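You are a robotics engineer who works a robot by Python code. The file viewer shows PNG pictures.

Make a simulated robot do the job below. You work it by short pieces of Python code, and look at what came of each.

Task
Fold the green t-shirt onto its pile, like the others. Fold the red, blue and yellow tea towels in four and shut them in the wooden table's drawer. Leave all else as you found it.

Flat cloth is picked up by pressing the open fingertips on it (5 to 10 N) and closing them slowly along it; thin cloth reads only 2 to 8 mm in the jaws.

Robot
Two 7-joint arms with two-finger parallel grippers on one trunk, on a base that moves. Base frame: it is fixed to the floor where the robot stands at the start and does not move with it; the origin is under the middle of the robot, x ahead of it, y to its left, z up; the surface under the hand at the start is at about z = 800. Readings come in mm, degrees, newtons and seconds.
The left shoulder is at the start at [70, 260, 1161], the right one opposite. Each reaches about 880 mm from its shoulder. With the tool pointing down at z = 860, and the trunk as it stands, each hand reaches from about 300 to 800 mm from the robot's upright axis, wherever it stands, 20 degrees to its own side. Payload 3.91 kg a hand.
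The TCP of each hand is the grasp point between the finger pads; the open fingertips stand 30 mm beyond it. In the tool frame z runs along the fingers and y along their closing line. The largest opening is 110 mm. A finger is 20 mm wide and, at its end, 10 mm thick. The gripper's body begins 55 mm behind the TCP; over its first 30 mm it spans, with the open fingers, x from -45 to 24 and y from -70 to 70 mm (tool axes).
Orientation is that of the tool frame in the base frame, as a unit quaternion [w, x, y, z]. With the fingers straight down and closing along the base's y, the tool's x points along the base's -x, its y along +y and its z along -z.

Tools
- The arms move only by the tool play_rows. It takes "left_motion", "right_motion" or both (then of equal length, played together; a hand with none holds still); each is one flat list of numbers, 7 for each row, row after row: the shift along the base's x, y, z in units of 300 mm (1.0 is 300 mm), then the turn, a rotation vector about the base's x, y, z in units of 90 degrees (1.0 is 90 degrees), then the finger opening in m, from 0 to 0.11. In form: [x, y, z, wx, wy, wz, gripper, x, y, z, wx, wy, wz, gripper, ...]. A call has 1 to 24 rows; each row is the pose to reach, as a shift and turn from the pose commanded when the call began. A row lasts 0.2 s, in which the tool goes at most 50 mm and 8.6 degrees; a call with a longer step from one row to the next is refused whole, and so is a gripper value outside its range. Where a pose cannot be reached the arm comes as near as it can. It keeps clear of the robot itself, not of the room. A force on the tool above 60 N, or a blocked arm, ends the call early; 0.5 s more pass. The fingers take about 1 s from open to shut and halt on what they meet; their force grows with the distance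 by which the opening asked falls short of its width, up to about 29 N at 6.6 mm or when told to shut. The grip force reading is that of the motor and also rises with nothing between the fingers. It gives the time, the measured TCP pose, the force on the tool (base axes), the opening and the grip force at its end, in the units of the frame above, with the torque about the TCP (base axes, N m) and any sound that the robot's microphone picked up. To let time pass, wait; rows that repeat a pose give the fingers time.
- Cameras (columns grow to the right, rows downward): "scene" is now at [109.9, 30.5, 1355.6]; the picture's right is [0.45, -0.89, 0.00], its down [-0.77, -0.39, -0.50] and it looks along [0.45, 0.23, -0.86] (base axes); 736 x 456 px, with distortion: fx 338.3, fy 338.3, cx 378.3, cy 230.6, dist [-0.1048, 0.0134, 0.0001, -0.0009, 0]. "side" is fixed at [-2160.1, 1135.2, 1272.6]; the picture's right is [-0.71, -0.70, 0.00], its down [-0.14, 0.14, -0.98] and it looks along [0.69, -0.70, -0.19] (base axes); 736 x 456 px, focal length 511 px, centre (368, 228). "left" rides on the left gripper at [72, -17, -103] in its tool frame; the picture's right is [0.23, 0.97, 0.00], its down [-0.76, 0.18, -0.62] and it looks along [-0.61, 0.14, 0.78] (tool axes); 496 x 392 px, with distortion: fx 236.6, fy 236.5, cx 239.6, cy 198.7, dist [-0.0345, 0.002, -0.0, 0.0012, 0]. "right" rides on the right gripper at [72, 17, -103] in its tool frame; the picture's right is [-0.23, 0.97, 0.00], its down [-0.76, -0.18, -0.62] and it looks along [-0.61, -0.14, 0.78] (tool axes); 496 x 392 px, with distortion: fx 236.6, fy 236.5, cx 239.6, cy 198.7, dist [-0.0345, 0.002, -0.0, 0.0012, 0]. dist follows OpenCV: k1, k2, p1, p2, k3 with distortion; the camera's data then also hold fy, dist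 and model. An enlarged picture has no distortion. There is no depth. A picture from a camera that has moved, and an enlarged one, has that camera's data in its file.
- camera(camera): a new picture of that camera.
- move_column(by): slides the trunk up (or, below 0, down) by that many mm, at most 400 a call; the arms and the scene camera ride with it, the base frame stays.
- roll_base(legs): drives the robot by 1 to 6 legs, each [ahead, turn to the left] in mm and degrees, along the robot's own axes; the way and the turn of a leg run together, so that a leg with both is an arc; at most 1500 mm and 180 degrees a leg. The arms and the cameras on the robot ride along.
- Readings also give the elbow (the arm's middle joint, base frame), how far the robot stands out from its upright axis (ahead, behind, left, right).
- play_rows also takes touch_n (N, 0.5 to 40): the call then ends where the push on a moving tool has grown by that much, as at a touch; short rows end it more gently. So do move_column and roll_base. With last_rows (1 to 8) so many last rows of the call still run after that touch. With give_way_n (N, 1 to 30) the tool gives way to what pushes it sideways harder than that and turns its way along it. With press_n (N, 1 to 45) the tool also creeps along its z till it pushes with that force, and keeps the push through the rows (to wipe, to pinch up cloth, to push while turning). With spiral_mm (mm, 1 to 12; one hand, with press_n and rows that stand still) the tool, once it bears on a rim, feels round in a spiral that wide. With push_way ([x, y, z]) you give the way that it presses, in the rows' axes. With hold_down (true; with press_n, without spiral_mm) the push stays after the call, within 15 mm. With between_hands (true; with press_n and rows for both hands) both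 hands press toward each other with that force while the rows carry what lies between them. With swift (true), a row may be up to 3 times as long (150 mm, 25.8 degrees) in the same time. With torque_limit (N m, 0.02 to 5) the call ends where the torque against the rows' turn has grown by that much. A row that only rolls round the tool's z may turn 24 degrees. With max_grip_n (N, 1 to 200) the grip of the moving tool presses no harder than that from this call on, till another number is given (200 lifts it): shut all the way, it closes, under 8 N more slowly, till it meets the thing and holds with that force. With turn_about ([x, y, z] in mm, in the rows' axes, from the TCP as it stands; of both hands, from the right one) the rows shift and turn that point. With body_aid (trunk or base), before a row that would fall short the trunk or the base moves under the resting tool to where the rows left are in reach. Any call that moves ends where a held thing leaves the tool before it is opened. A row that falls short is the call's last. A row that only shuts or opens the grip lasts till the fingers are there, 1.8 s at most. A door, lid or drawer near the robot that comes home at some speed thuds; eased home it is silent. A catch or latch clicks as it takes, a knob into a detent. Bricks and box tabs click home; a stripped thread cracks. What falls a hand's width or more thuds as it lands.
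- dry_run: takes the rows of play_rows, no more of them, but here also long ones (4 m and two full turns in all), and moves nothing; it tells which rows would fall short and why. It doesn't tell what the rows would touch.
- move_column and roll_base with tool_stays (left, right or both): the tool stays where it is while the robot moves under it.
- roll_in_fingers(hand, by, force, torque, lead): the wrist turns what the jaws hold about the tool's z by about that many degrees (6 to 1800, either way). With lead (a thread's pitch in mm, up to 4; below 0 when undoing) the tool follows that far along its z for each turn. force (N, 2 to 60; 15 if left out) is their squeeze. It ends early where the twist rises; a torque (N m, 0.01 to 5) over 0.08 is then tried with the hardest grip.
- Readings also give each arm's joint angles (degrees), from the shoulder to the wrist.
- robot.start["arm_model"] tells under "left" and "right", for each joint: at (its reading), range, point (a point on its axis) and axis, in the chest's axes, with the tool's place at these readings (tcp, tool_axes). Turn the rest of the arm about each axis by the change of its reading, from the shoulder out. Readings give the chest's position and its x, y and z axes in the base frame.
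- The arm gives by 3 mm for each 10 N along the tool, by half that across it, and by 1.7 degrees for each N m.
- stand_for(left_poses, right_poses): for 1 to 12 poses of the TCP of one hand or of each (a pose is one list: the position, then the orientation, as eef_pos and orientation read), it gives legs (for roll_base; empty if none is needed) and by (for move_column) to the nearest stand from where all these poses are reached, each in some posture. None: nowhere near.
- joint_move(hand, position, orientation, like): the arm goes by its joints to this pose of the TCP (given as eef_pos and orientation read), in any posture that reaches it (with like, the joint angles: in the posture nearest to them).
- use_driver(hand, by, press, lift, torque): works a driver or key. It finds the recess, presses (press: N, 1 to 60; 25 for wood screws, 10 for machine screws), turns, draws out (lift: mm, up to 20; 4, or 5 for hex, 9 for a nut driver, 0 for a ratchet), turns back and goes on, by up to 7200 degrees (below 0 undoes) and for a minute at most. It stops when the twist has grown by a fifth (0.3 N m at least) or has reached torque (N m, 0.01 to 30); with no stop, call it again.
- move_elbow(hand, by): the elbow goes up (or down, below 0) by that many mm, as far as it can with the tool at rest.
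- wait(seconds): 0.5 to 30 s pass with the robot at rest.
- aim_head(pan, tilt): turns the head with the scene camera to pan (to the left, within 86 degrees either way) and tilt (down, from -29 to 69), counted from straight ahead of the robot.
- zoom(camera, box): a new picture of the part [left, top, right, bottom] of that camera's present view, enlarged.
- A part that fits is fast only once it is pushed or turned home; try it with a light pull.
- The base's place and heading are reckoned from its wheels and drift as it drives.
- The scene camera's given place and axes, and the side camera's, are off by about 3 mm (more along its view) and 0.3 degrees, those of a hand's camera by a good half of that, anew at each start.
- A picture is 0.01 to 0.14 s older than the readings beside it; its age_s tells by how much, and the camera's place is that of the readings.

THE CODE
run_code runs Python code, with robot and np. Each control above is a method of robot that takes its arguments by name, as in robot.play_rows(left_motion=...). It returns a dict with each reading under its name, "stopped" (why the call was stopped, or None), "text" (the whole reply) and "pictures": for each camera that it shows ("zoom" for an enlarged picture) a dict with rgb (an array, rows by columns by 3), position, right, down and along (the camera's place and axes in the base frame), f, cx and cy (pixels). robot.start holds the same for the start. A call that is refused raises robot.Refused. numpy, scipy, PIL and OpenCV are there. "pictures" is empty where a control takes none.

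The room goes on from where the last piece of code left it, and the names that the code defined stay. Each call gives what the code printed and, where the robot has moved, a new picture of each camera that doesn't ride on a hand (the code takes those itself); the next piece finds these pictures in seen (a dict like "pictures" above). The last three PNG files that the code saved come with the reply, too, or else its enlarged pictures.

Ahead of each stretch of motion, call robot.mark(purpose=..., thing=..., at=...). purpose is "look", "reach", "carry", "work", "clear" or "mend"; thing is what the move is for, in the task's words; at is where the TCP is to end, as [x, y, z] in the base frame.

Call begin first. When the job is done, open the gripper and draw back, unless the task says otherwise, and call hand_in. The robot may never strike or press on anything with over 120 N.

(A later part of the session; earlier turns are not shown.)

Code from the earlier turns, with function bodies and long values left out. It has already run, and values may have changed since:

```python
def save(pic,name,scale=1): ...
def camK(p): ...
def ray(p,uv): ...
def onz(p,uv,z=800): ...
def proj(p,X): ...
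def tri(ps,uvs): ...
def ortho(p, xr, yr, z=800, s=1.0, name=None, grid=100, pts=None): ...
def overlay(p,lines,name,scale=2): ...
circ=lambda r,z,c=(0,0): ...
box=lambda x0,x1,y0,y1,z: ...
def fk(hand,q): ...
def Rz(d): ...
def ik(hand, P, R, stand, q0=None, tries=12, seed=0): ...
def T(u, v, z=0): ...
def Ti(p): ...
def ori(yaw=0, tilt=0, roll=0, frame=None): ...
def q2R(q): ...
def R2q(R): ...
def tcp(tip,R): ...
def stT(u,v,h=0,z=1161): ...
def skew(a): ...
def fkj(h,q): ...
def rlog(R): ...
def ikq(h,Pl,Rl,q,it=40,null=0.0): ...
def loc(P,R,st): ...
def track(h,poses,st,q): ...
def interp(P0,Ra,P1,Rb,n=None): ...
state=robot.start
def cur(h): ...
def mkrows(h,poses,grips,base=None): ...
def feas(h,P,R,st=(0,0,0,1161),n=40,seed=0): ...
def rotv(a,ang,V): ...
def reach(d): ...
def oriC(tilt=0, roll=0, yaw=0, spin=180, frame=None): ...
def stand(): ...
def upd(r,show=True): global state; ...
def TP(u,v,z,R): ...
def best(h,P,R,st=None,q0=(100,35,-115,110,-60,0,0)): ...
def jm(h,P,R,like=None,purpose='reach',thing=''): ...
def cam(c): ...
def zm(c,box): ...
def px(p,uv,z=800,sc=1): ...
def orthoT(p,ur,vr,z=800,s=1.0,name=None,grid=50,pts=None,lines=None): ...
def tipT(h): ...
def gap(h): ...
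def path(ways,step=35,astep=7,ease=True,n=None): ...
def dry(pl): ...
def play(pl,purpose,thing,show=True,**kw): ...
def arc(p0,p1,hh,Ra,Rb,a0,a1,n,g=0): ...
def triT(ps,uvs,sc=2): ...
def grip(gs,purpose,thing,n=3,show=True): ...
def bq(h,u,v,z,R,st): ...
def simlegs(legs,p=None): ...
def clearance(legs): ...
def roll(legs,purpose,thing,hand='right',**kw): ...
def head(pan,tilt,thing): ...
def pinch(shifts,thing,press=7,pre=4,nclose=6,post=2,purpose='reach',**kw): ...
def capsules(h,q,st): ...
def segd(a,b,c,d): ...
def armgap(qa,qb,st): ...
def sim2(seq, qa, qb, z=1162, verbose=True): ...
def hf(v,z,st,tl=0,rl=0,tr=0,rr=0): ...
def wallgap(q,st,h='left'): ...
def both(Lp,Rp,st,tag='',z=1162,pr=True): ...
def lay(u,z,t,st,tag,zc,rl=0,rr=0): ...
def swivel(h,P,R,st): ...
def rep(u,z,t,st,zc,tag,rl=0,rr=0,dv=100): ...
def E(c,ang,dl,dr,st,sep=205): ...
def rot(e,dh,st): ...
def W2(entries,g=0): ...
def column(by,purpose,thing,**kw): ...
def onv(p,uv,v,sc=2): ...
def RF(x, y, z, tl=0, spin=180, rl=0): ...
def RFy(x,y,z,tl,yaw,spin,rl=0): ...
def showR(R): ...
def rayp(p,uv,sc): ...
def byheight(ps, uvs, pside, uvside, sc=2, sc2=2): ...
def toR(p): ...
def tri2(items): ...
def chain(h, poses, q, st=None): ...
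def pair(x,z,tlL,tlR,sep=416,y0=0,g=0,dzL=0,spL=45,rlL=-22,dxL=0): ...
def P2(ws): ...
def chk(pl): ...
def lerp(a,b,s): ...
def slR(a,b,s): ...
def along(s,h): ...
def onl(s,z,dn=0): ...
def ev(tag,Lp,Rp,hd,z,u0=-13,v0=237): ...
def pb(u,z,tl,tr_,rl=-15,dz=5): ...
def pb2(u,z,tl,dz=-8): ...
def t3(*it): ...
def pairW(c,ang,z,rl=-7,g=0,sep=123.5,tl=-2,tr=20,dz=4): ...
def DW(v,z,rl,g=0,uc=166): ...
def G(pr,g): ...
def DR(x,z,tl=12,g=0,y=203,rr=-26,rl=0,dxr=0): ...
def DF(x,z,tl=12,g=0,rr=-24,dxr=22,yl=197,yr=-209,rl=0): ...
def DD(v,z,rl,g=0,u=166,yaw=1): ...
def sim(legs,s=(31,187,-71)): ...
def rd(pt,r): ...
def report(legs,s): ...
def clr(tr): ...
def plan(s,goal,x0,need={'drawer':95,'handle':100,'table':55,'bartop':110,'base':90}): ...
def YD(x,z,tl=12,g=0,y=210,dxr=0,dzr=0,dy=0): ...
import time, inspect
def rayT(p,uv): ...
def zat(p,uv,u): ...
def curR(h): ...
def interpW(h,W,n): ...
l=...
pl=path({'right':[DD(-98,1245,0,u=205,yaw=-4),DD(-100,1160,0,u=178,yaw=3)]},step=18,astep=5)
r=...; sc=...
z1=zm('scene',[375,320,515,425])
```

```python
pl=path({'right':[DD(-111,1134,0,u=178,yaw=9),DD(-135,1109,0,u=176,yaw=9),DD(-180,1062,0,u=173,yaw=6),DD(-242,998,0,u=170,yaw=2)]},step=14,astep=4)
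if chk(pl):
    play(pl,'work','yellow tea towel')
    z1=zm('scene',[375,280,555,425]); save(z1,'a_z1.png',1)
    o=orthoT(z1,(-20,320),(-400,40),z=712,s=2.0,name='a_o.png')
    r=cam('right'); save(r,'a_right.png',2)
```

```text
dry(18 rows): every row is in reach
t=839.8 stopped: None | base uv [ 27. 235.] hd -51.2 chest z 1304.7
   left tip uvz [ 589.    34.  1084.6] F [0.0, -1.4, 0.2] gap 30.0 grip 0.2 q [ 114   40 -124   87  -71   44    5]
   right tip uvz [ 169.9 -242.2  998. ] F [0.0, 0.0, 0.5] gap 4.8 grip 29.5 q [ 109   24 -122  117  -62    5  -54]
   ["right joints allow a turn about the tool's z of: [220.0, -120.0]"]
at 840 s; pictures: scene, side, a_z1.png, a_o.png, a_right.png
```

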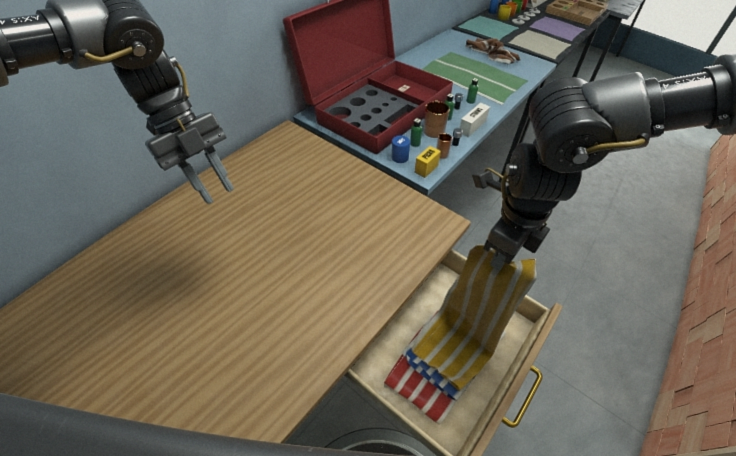

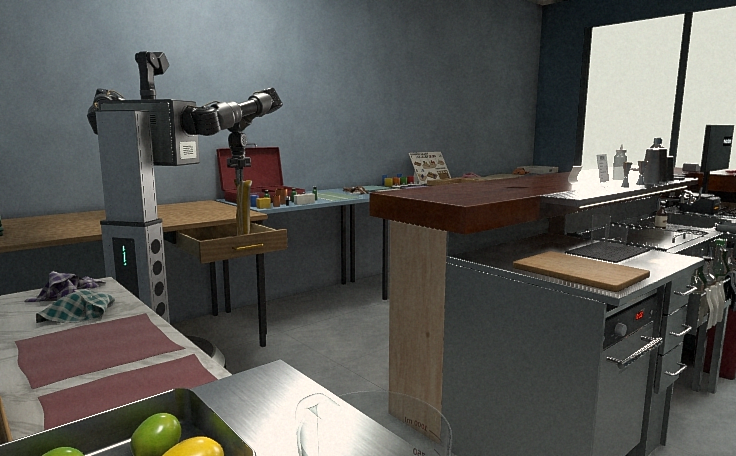

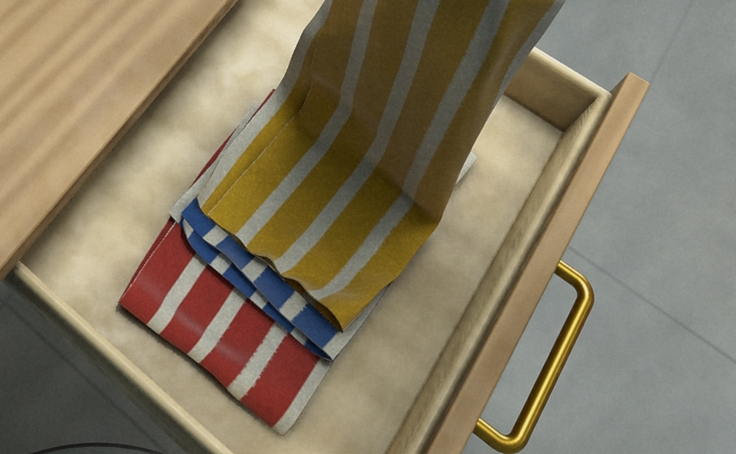

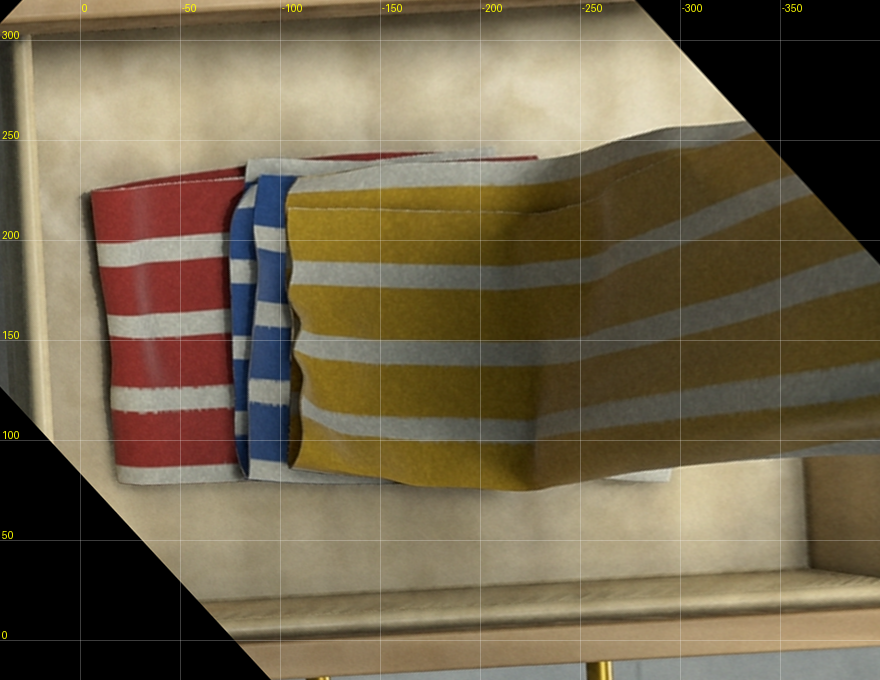

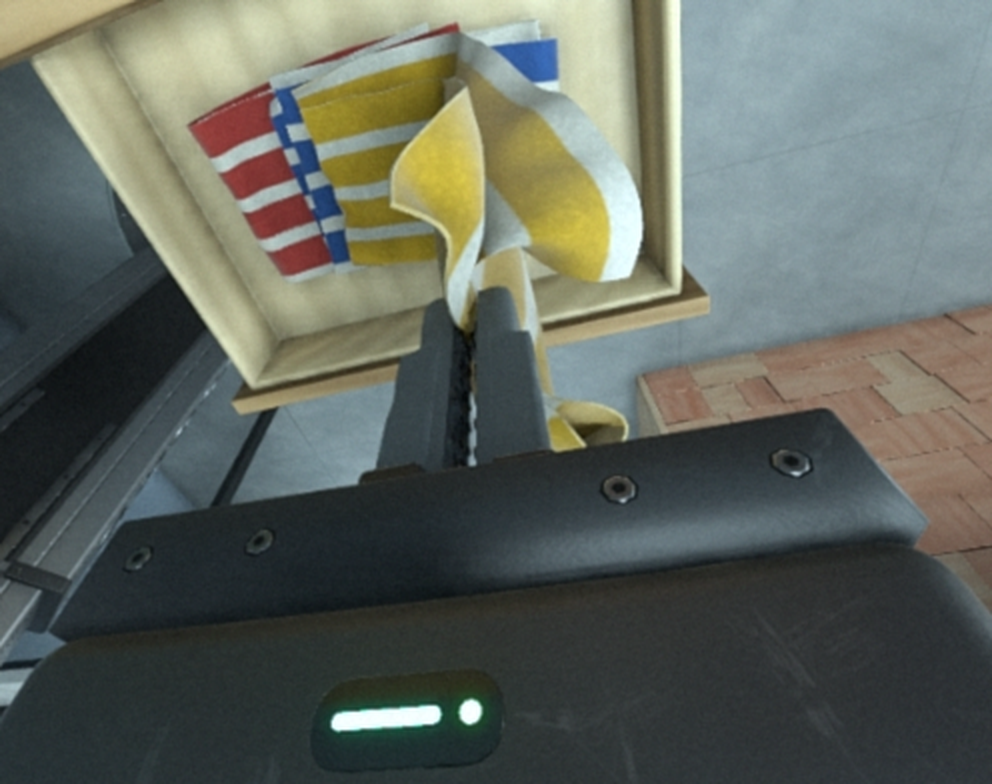

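```python
pl=path({'right':[DD(-300,940,0,u=166,yaw=1),DD(-350,888,0,u=163,yaw=0),DD(-348,870,0,u=162,yaw=0),DD(-300,860,0,u=161,yaw=0),DD(-227,828,-2,u=160,yaw=0),DD(-180,783,-5,u=160,yaw=0),DD(-160,752,-8,u=160,yaw=0)]},step=22,astep=4)
if chk(pl):
    play(pl,'work','yellow tea towel')
    z1=zm('scene',[375,280,555,425]); save(z1,'a_z1.png',1)
    r=cam('right'); save(r,'a_right.png',2)
    o=orthoT(r,(40,300),(-380,-20),z=714,s=2.4,name='a_o.png')
```

```text
dry(21 rows): every row is in reach
t=844.7 stopped: None | base uv [ 27. 235.] hd -51.2 chest z 1304.6
   left tip uvz [ 589.1   34.  1084.5] F [0.4, -1.3, 0.0] gap 30.0 grip 0.1 q [ 114   40 -124   87  -71   44    5]
   right tip uvz [ 159.6 -159.5  751.8] F [-0.2, -0.1, 0.5] gap 4.8 grip 29.0 q [  73   10 -127  102  -59  -30  -49]
   ["right joints allow a turn about the tool's z of: [230.0, -130.0]"]
at 845 s; pictures: scene, side, a_z1.png, a_right.png, a_o.png
```

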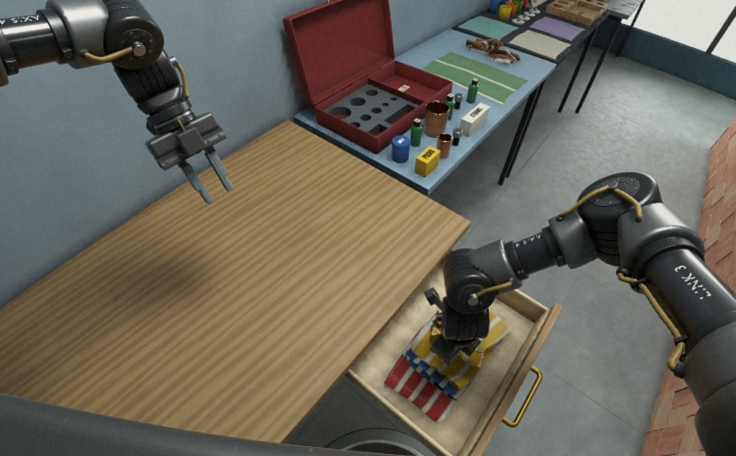

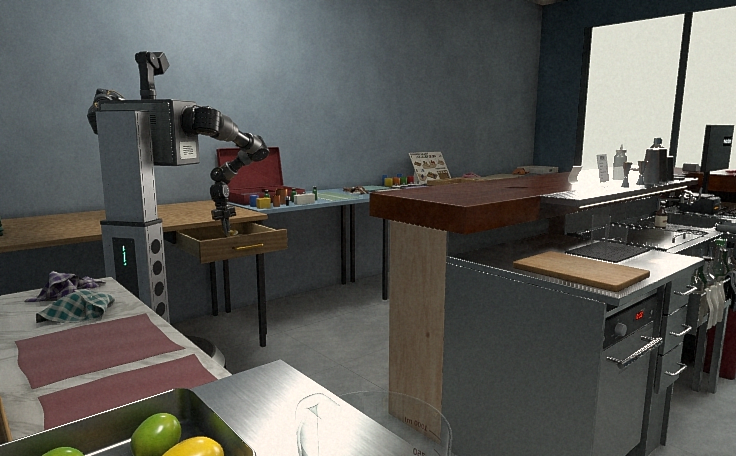

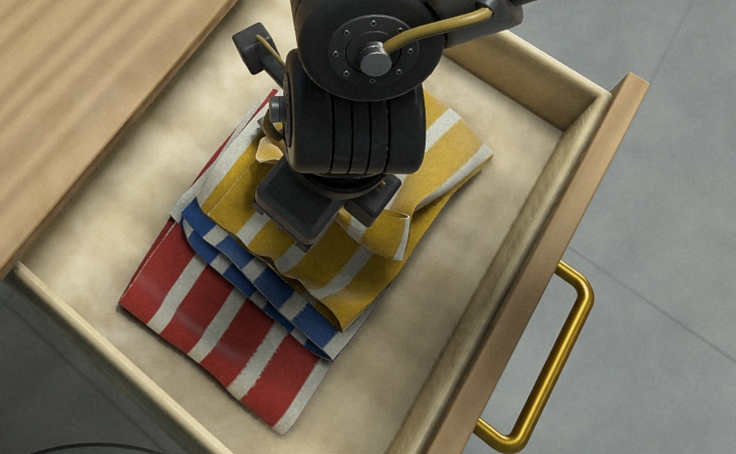

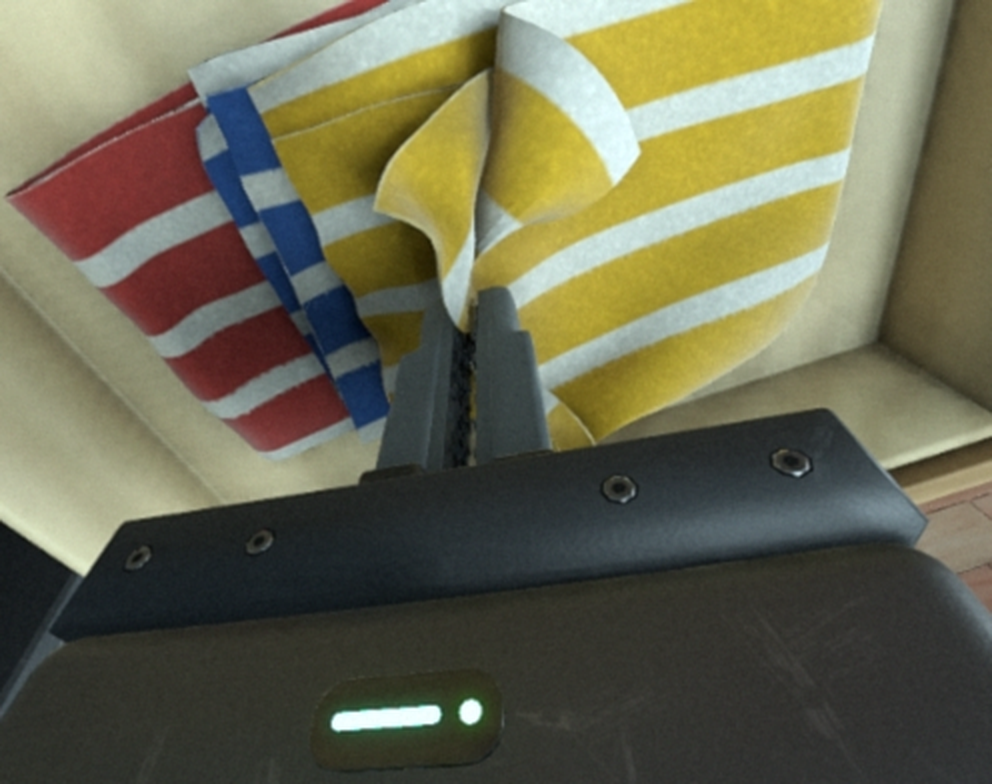

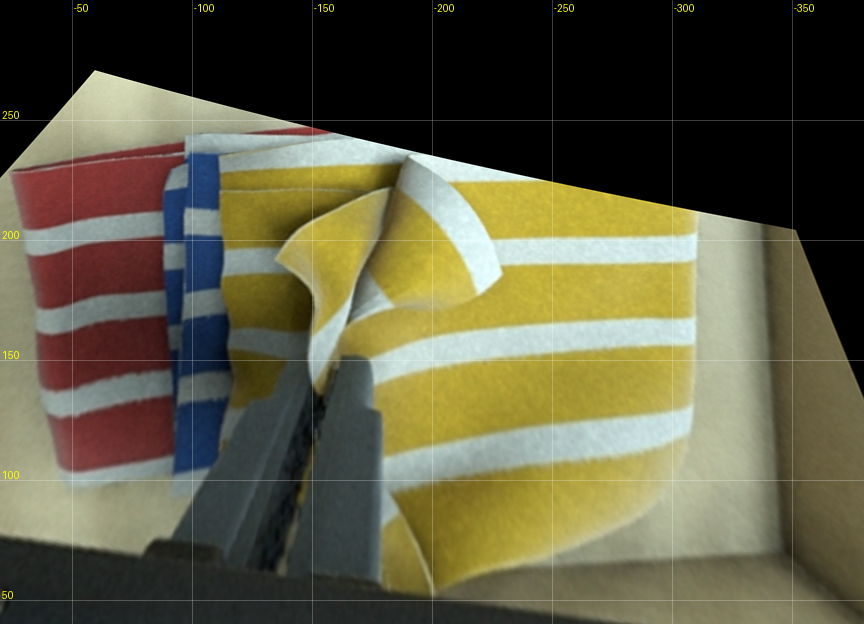

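```python
for rl in (-26,-20,-14):
    pl=path({'right':[DD(-142,730,rl*0.8,u=160,yaw=0),DD(-130,721,rl,u=160,yaw=0)]},step=10,astep=4)
    ok=chk(pl); print(rl,ok)
    if ok: break
if ok:
    play(pl,'work','yellow tea towel')
    r=cam('right'); save(r,'a_right.png',2)
    z1=zm('scene',[375,280,555,425]); save(z1,'a_z1.png',1)
```

```text
dry(8 rows): every row is in reach
-26 True
t=847.0 stopped: None | base uv [ 27. 235.] hd -51.2 chest z 1304.0
   left tip uvz [ 588.9   33.8 1084.6] F [0.1, -1.5, 0.1] gap 30.0 grip 0.0 q [ 114   40 -124   87  -71   44    5]
   right tip uvz [ 160.2 -130.2  720.9] F [-0.1, 0.1, 0.5] gap 4.4 grip 29.3 q [  63   -6 -132   94  -79  -43  -25]
   ["right joints allow a turn about the tool's z of: [200.0, -150.0]"]
at 847 s; pictures: scene, side, a_right.png, a_z1.png
```

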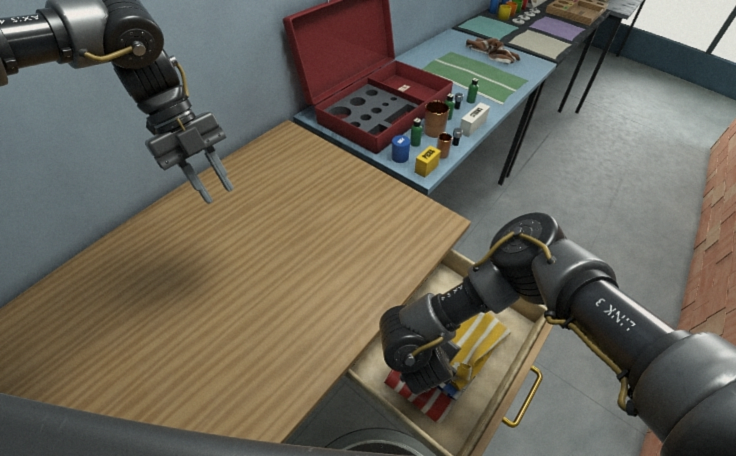

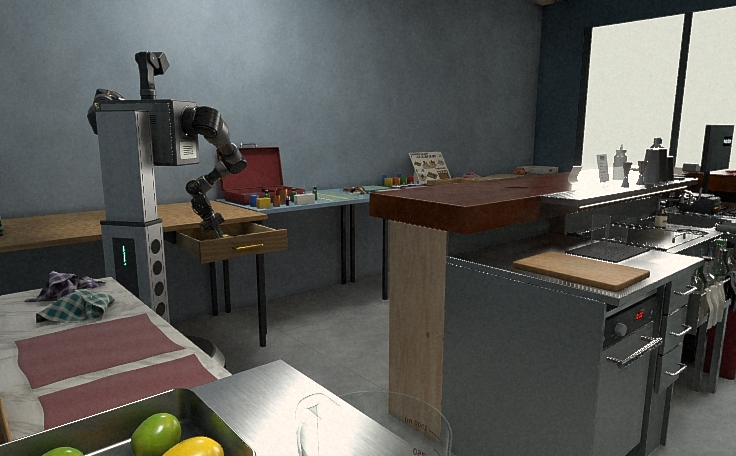

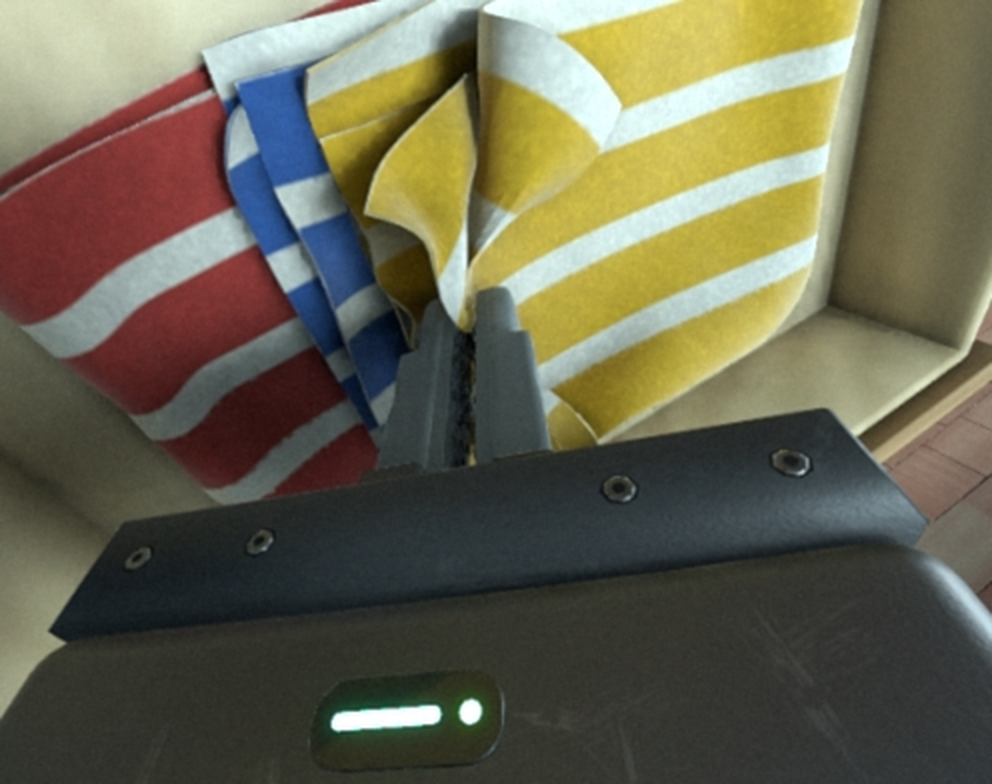

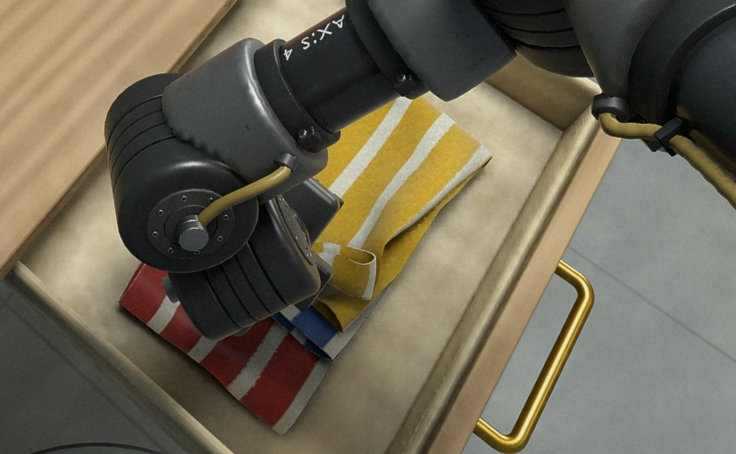

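```python
pl=path({'right':[DD(-124,720,-16,g=26,u=160,yaw=0),DD(-106,718,-8,g=26,u=160,yaw=0),DD(-80,719,0,g=26,u=160,yaw=0),DD(-78,765,2,g=26,u=160,yaw=0),DD(-110,850,0,g=26,u=160,yaw=0)]},step=16,astep=5)
if chk(pl):
    play(pl,'clear','yellow tea towel')
    r=cam('right'); save(r,'a_right.png',2)
    o=orthoT(r,(40,300),(-380,-20),z=714,s=2.4,name='a_o.png')
    z1=zm('scene',[375,280,555,425]); save(z1,'a_z1.png',1)
```

```text
dry(16 rows): every row is in reach
t=850.5 stopped: None | base uv [ 27. 235.] hd -51.2 chest z 1303.4
   left tip uvz [ 589.    33.9 1084.6] F [0.1, -1.4, -0.1] gap 30.0 grip 0.0 q [ 114   40 -124   87  -71   44    5]
   right tip uvz [ 160.2 -110.3  850.4] F [-0.1, 0.1, 0.4] gap 25.6 grip 0.1 q [  82   12 -117  119  -68  -21  -36]
   ["right joints allow a turn about the tool's z of: [210.0, -140.0]"]
at 851 s; pictures: scene, side, a_right.png, a_o.png, a_z1.png
```

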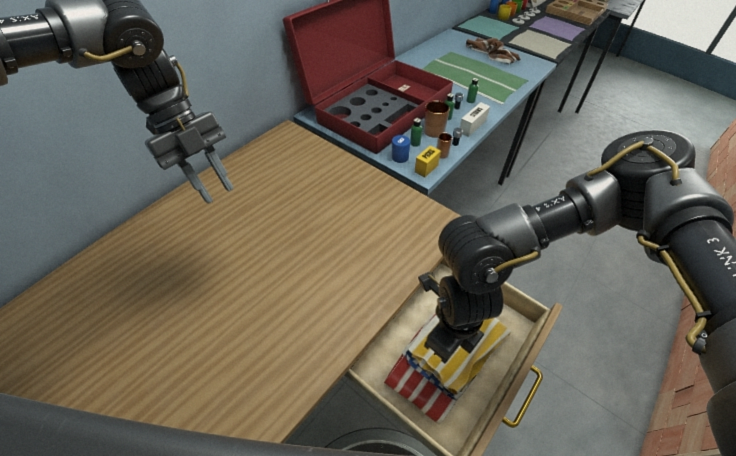

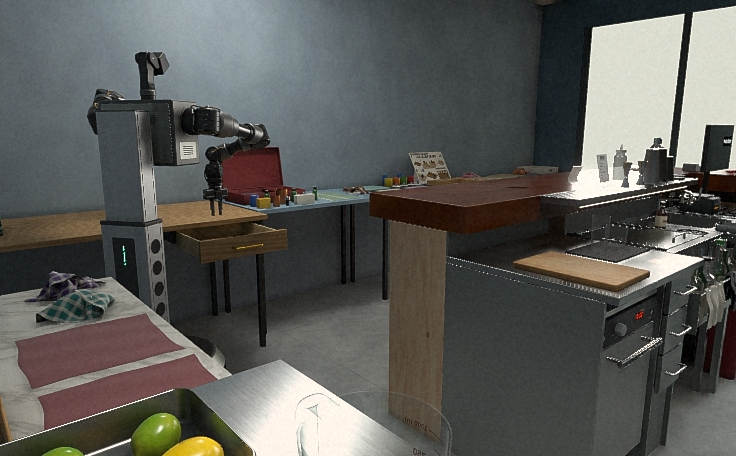

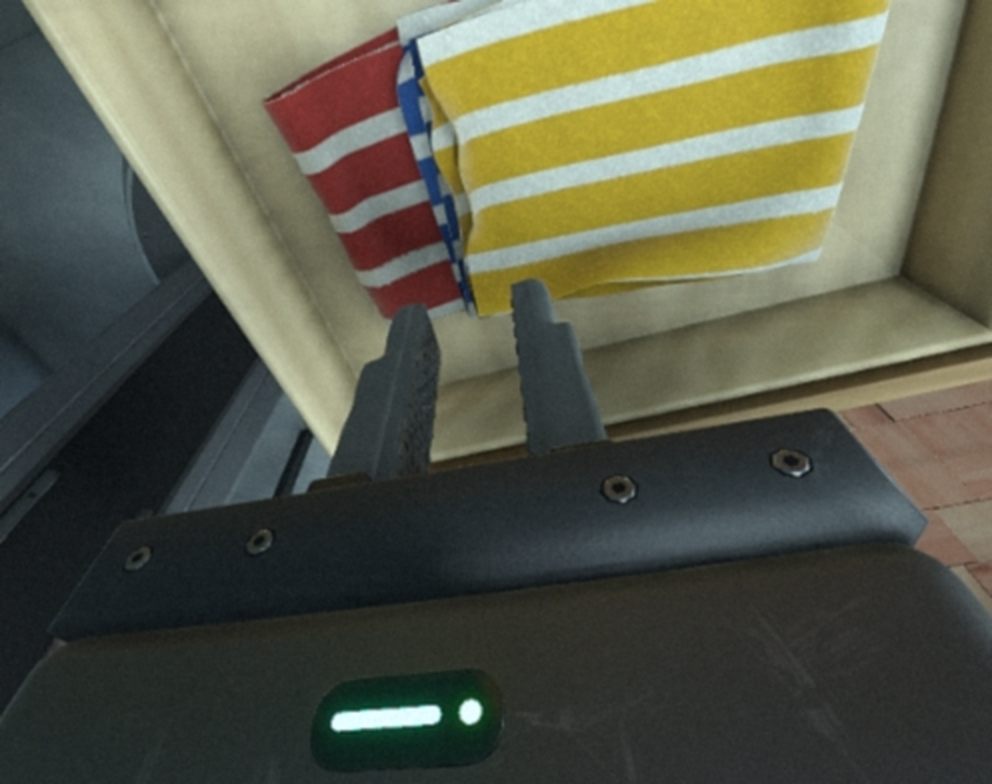

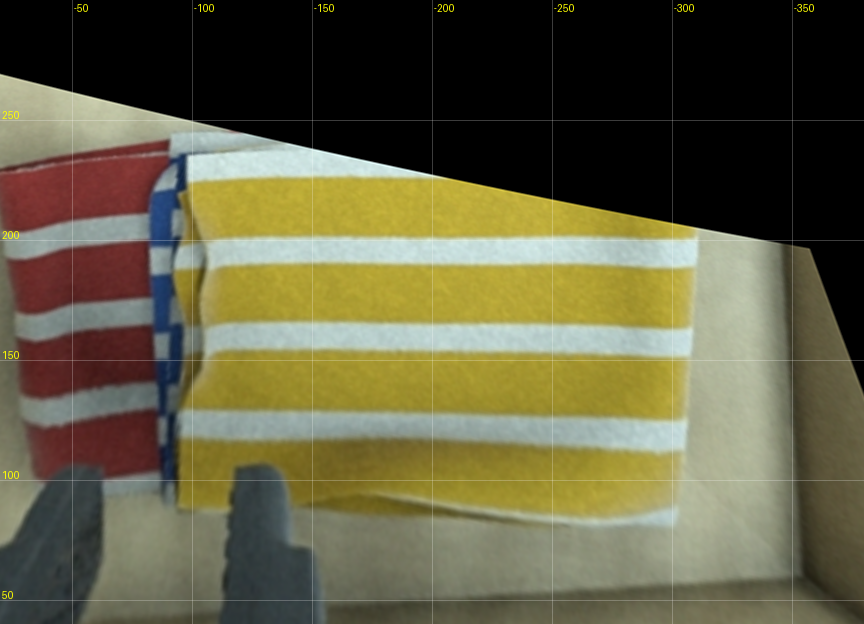

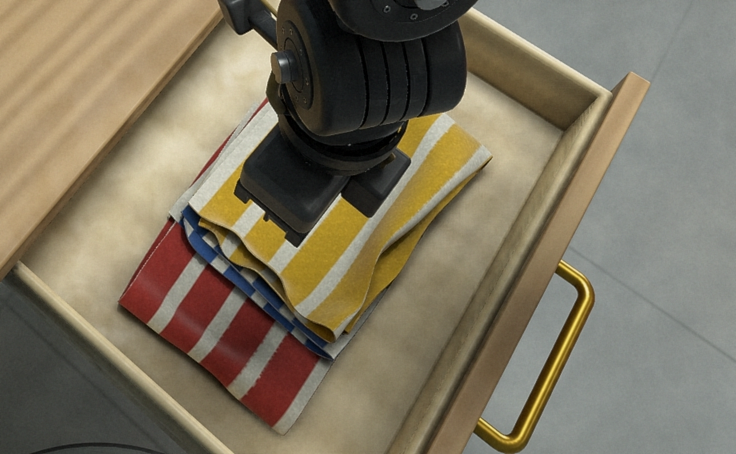

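```python
zh=zm('scene',[470,340,580,450]); save(zh,'a_zh.png',1)
o=orthoT(zh,(-120,60),(-330,-60),z=718,s=3,name='a_o.png',grid=20)
z2=zm('side',[170,200,300,280]); save(z2,'a_z2.png',1)
print('near corner', tri2([(z1,(333,338),1),(r,(479,315),2)]))
print('open corner', tri2([(z1,(190,205),1),(r,(417,39),2)]))
print('nose corner', tri2([(z1,(492,158),1),(r,(821,258),2)]))
print('drawer front far top', px(z1,[(640,78)],760,1).round(0))
```

```text
near corner (array([ 89.2, -94.9, 714.7]), [0.5, 0.5])
open corner (array([233.2, -98.9, 711.9]), [2.4, 2.4])
nose corner (array([  69.1, -315.9,  691.1]), [2.2, 2.2])
drawer front far top [[  15. -420.  760.]]
at 851 s; pictures: a_zh.png, a_o.png, a_z2.png
```

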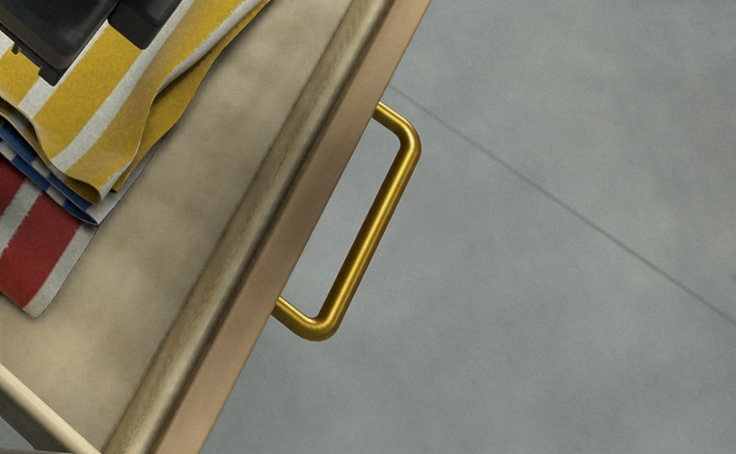

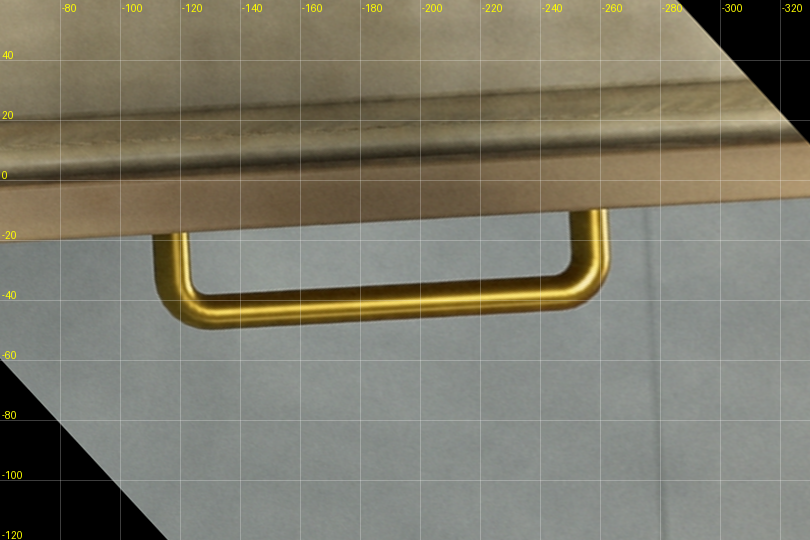

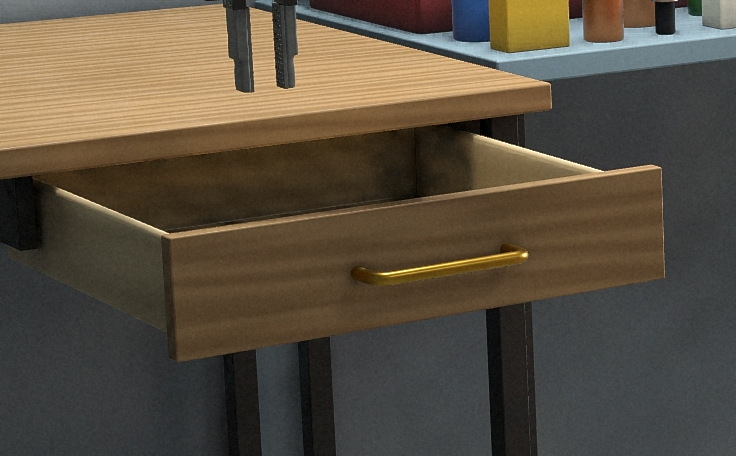

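```python
sc=cam('scene'); sd=cam('side')
print('brick base line',px(sc,[(710,149),(642,450)],0,1).round(0))
for zz in (1050,1100,1150): print('counter corner',zz,px(sd,[(370,193),(570,172)],zz,1).round(0))
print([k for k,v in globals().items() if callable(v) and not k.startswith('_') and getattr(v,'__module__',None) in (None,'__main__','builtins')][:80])
Rh=oriC(50,0,3,90)
zf=np.array([np.sin(np.radians(50))*np.cos(np.radians(3)),np.sin(np.radians(50))*np.sin(np.radians(3)),-np.cos(np.radians(50))])
bar=np.array([-38.,-190,718])
pl=path({'right':[(np.array([40.,-165,865]),oriC(18,0,3,140),30),(np.array([-70.,-190,810]),oriC(42,0,3,100),30),(bar-45*zf,Rh,30)]},step=30,astep=8)
print(chk(pl))
s=stT(27,235,-51.2,1304)
for p in (bar-45*zf,bar+15*zf,bar+15*zf+[160,9,0],bar+15*zf+[321,18,0]): print(p.round(0),bq('right',*p,Rh,s))
```

```text
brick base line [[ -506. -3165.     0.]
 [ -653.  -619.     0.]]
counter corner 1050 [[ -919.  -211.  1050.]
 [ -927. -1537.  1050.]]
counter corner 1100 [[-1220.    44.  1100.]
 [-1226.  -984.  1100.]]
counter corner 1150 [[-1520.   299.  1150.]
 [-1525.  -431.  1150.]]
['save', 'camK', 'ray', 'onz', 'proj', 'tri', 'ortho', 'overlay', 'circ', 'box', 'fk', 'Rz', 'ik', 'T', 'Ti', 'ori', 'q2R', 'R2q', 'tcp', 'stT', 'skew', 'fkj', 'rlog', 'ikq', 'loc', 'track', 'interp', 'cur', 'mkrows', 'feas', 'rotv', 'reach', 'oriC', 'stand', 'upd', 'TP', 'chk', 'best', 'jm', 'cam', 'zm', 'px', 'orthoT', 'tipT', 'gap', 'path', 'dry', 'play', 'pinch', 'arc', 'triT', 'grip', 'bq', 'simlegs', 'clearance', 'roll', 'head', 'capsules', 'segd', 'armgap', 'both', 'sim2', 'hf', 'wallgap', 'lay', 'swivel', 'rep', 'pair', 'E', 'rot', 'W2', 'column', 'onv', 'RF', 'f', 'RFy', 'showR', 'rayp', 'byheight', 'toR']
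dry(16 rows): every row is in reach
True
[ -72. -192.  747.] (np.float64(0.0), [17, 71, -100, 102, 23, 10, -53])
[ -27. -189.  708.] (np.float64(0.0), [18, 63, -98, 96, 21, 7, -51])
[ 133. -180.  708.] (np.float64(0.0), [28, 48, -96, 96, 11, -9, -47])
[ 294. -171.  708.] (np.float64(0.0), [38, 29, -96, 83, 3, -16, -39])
at 851 s; pictures: scene, side
```

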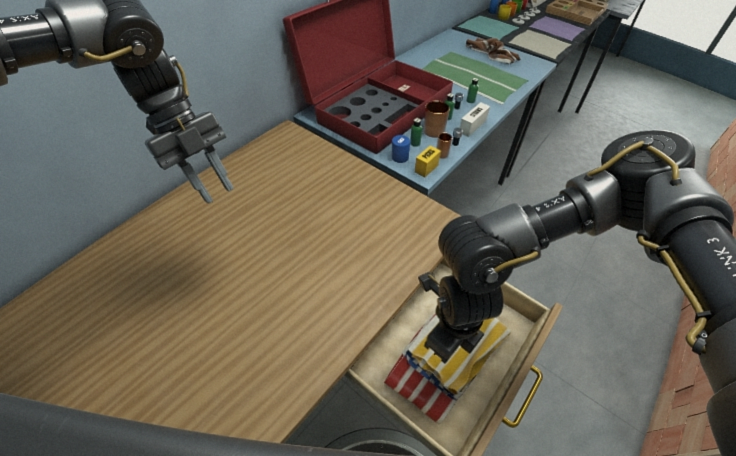

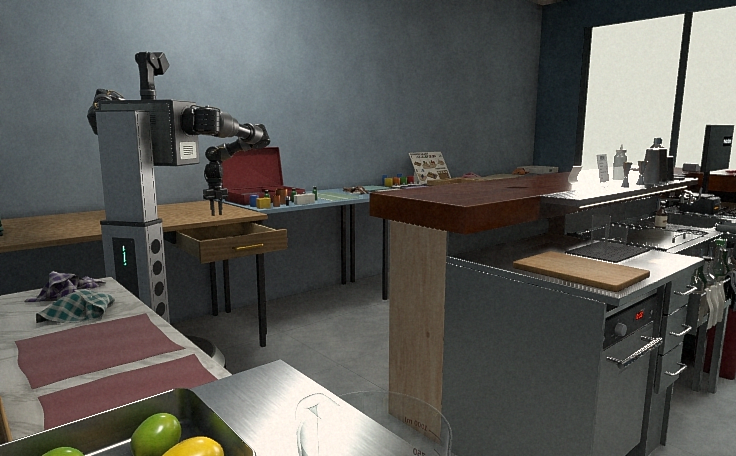

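```python
play(pl,'reach',"wooden table's drawer")
r=cam('right'); save(r,'a_right.png',2)
z1=zm('scene',[375,280,555,425]); save(z1,'a_z1.png',1)
o=orthoT(r,(-120,60),(-330,-60),z=718,s=3,name='a_o.png',grid=20)
```

```text
t=854.1 stopped: None | base uv [ 27. 235.] hd -51.2 chest z 1304.3
   left tip uvz [ 588.8   34.1 1084.7] F [0.0, -1.1, 0.2] gap 30.0 grip 0.0 q [ 114   40 -124   87  -71   44    5]
   right tip uvz [ -72.3 -191.1  746.8] F [0.0, -0.1, 0.5] gap 28.8 grip 0.0 q [  31   69 -119  102   31    8  -49]
   ["right joints allow a turn about the tool's z of: [220.0, -120.0]"]
at 854 s; pictures: scene, side, a_right.png, a_z1.png, a_o.png
```

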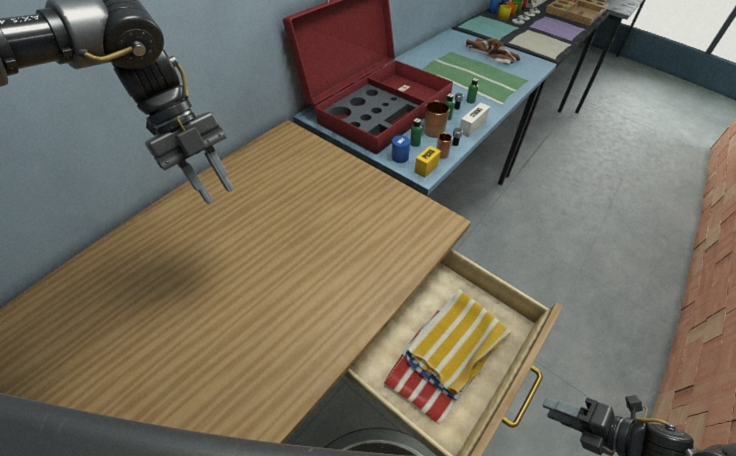

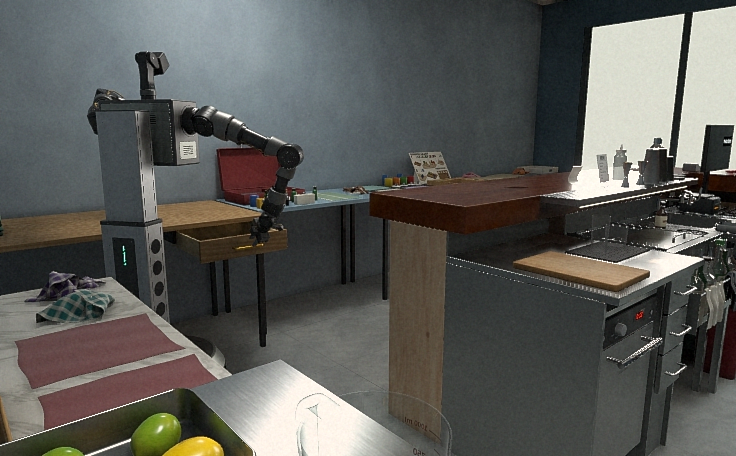

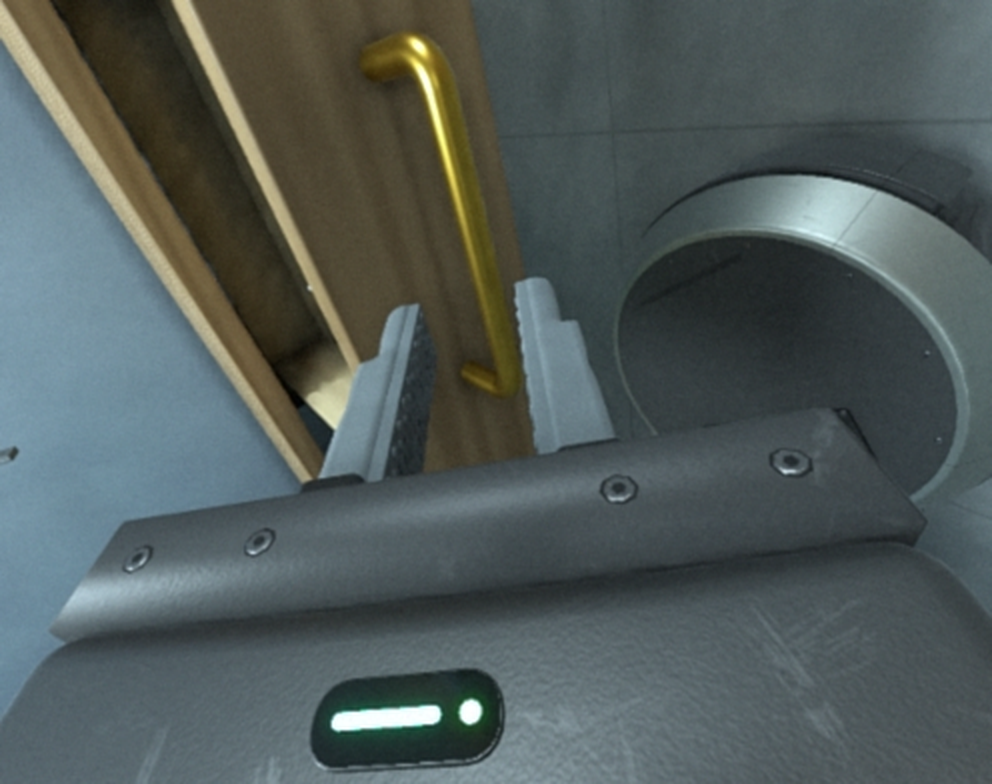

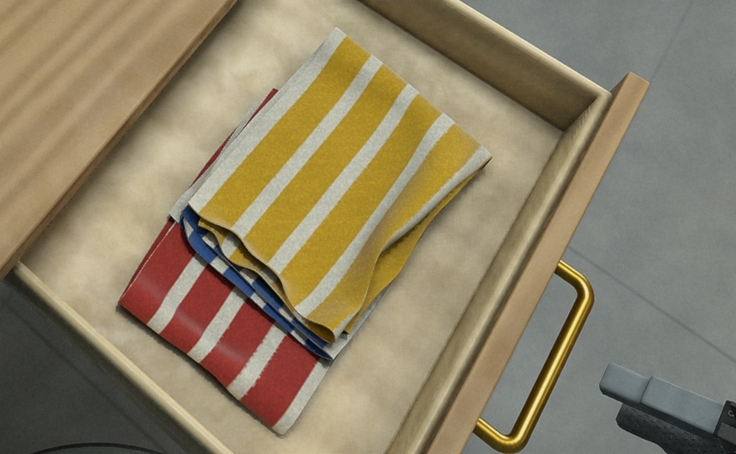

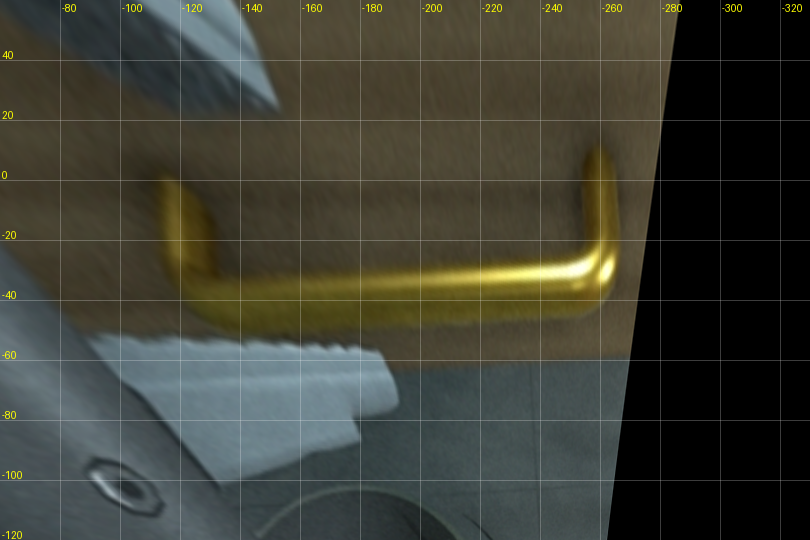

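```python
bar=np.array([-38.5,-190,718])
pl=path({'right':[(bar+15*zf,Rh,30)]},step=16,astep=8)
if chk(pl):
    play(pl,'reach',"wooden table's drawer",show=False)
    grip({'right':0},'reach',"wooden table's drawer",n=3)
    p0=bar+15*zf; d=np.array([np.cos(np.radians(3.2)),np.sin(np.radians(3.2)),0])
    pl=path({'right':[(p0+295*d,Rh,0)]},step=20,astep=8)
    if chk(pl):
        play(pl,'work',"wooden table's drawer",give_way_n=10)
        print((tipT('right')-p0).round(1))
        r=cam('right'); save(r,'a_right.png',2)
```

```text
dry(6 rows): every row is in reach
t=856.9 stopped: None | base uv [ 27. 235.] hd -51.2 chest z 1304.3
   left tip uvz [ 588.5   33.6 1084.9] F [0.0, -1.1, 0.3] gap 30.0 grip 0.0 q [ 114   40 -124   87  -71   44    5]
   right tip uvz [ -28.4 -189.7  707.2] F [-2.2, 0.7, 0.3] gap 11.6 grip 28.7 q [  30   61 -117   95   30    5  -47]
   ["right joints allow a turn about the tool's z of: [230.0, -130.0]"]
dry(17 rows): every row is in reach
t=860.7 stopped: None | base uv [ 27. 235.] hd -51.2 chest z 1304.2
   left tip uvz [ 587.9   33.7 1085.2] F [0.1, -1.3, 0.2] gap 30.0 grip 0.0 q [ 114   40 -124   87  -71   44    5]
   right tip uvz [ 262.4 -171.5  707.2] F [-10.6, 2.7, 0.4] gap 11.6 grip 28.8 q [  41   32 -105   86    8  -16  -35]
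   ["right joints allow a turn about the tool's z of: [280.0, -160.0]"]
[289.4  17.9  -1.1]
at 861 s; pictures: scene, side, a_right.png
```

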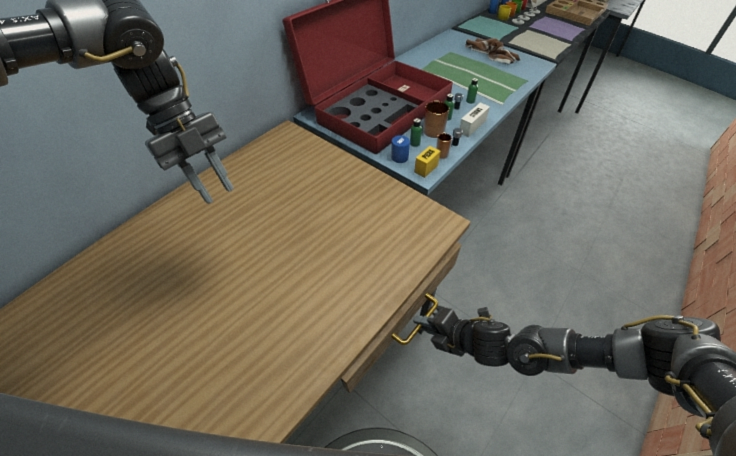

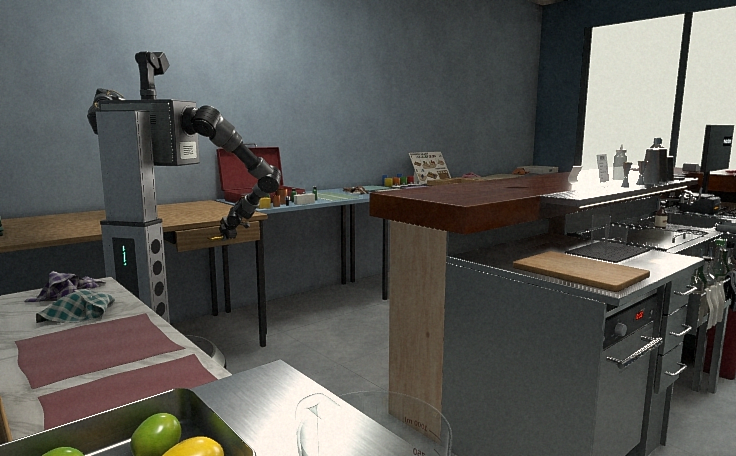

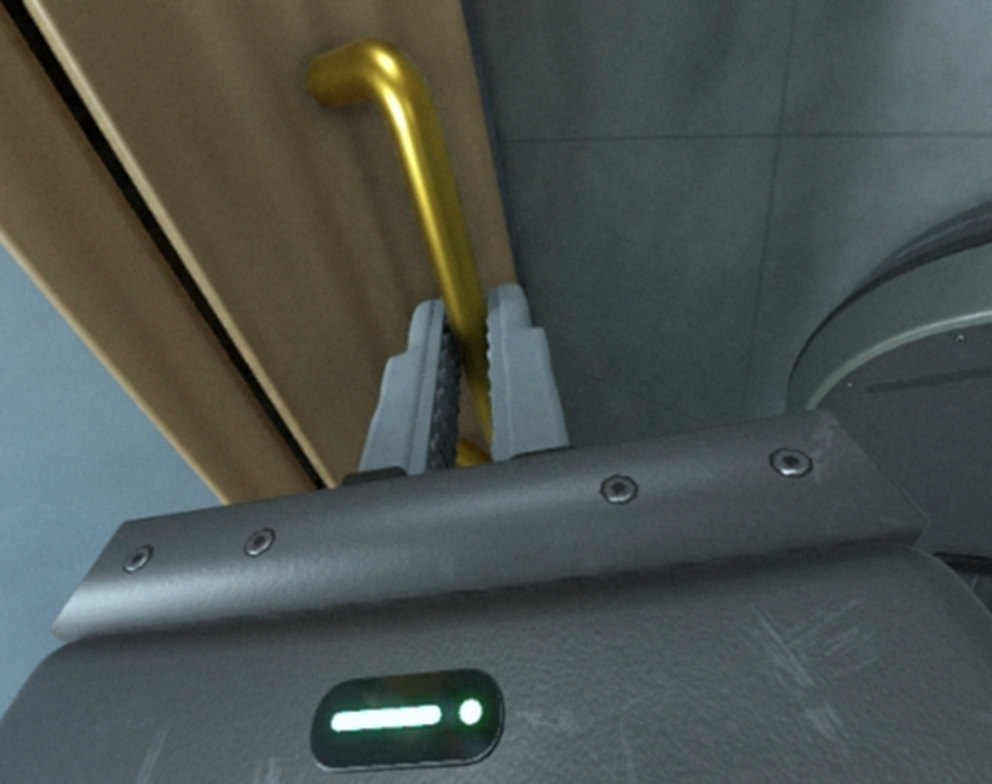

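```python
pl=path({'right':[(p0+338*d+np.array([0,1.5,0]),Rh,0)]},step=4,astep=8,ease=False)
if chk(pl):
    play(pl,'work',"wooden table's drawer",touch_n=13)
    print((tipT('right')-p0).round(1))
    print({k:v for k,v in state.items() if 'sound' in k or 'heard' in k})
    z2=zm('side',[150,200,290,280]); save(z2,'a_z2.png',1)
```

```text
dry(12 rows): every row is in reach
t=863.4 stopped: stopped in row 11 (right hand): the force on the tool changed by as much as was asked; the commanded pose now lies on the row's line, as far along as the tool got | base uv [ 27. 235.] hd -51.1 chest z 1304.3
   left tip uvz [ 587.6   34.4 1085.5] F [-0.2, -0.8, 0.1] gap 30.0 grip 0.0 q [ 114   40 -124   87  -71   44    5]
   right tip uvz [ 292.2 -169.7  707.2] F [-5.2, 1.0, 2.2] gap 11.6 grip 29.2 q [  42   28 -103   82    6  -16  -34]
   ["right joints allow a turn about the tool's z of: [280.0, -160.0]", 'heard: thud', "stopped in row 11 (right hand): the force on the tool changed by as much as was asked; the commanded pose now lies on the row's line, as far along as the tool got"]
[319.3  19.7  -1.2]
{'heard': 'thud'}
at 863 s; pictures: scene, side, a_z2.png
```

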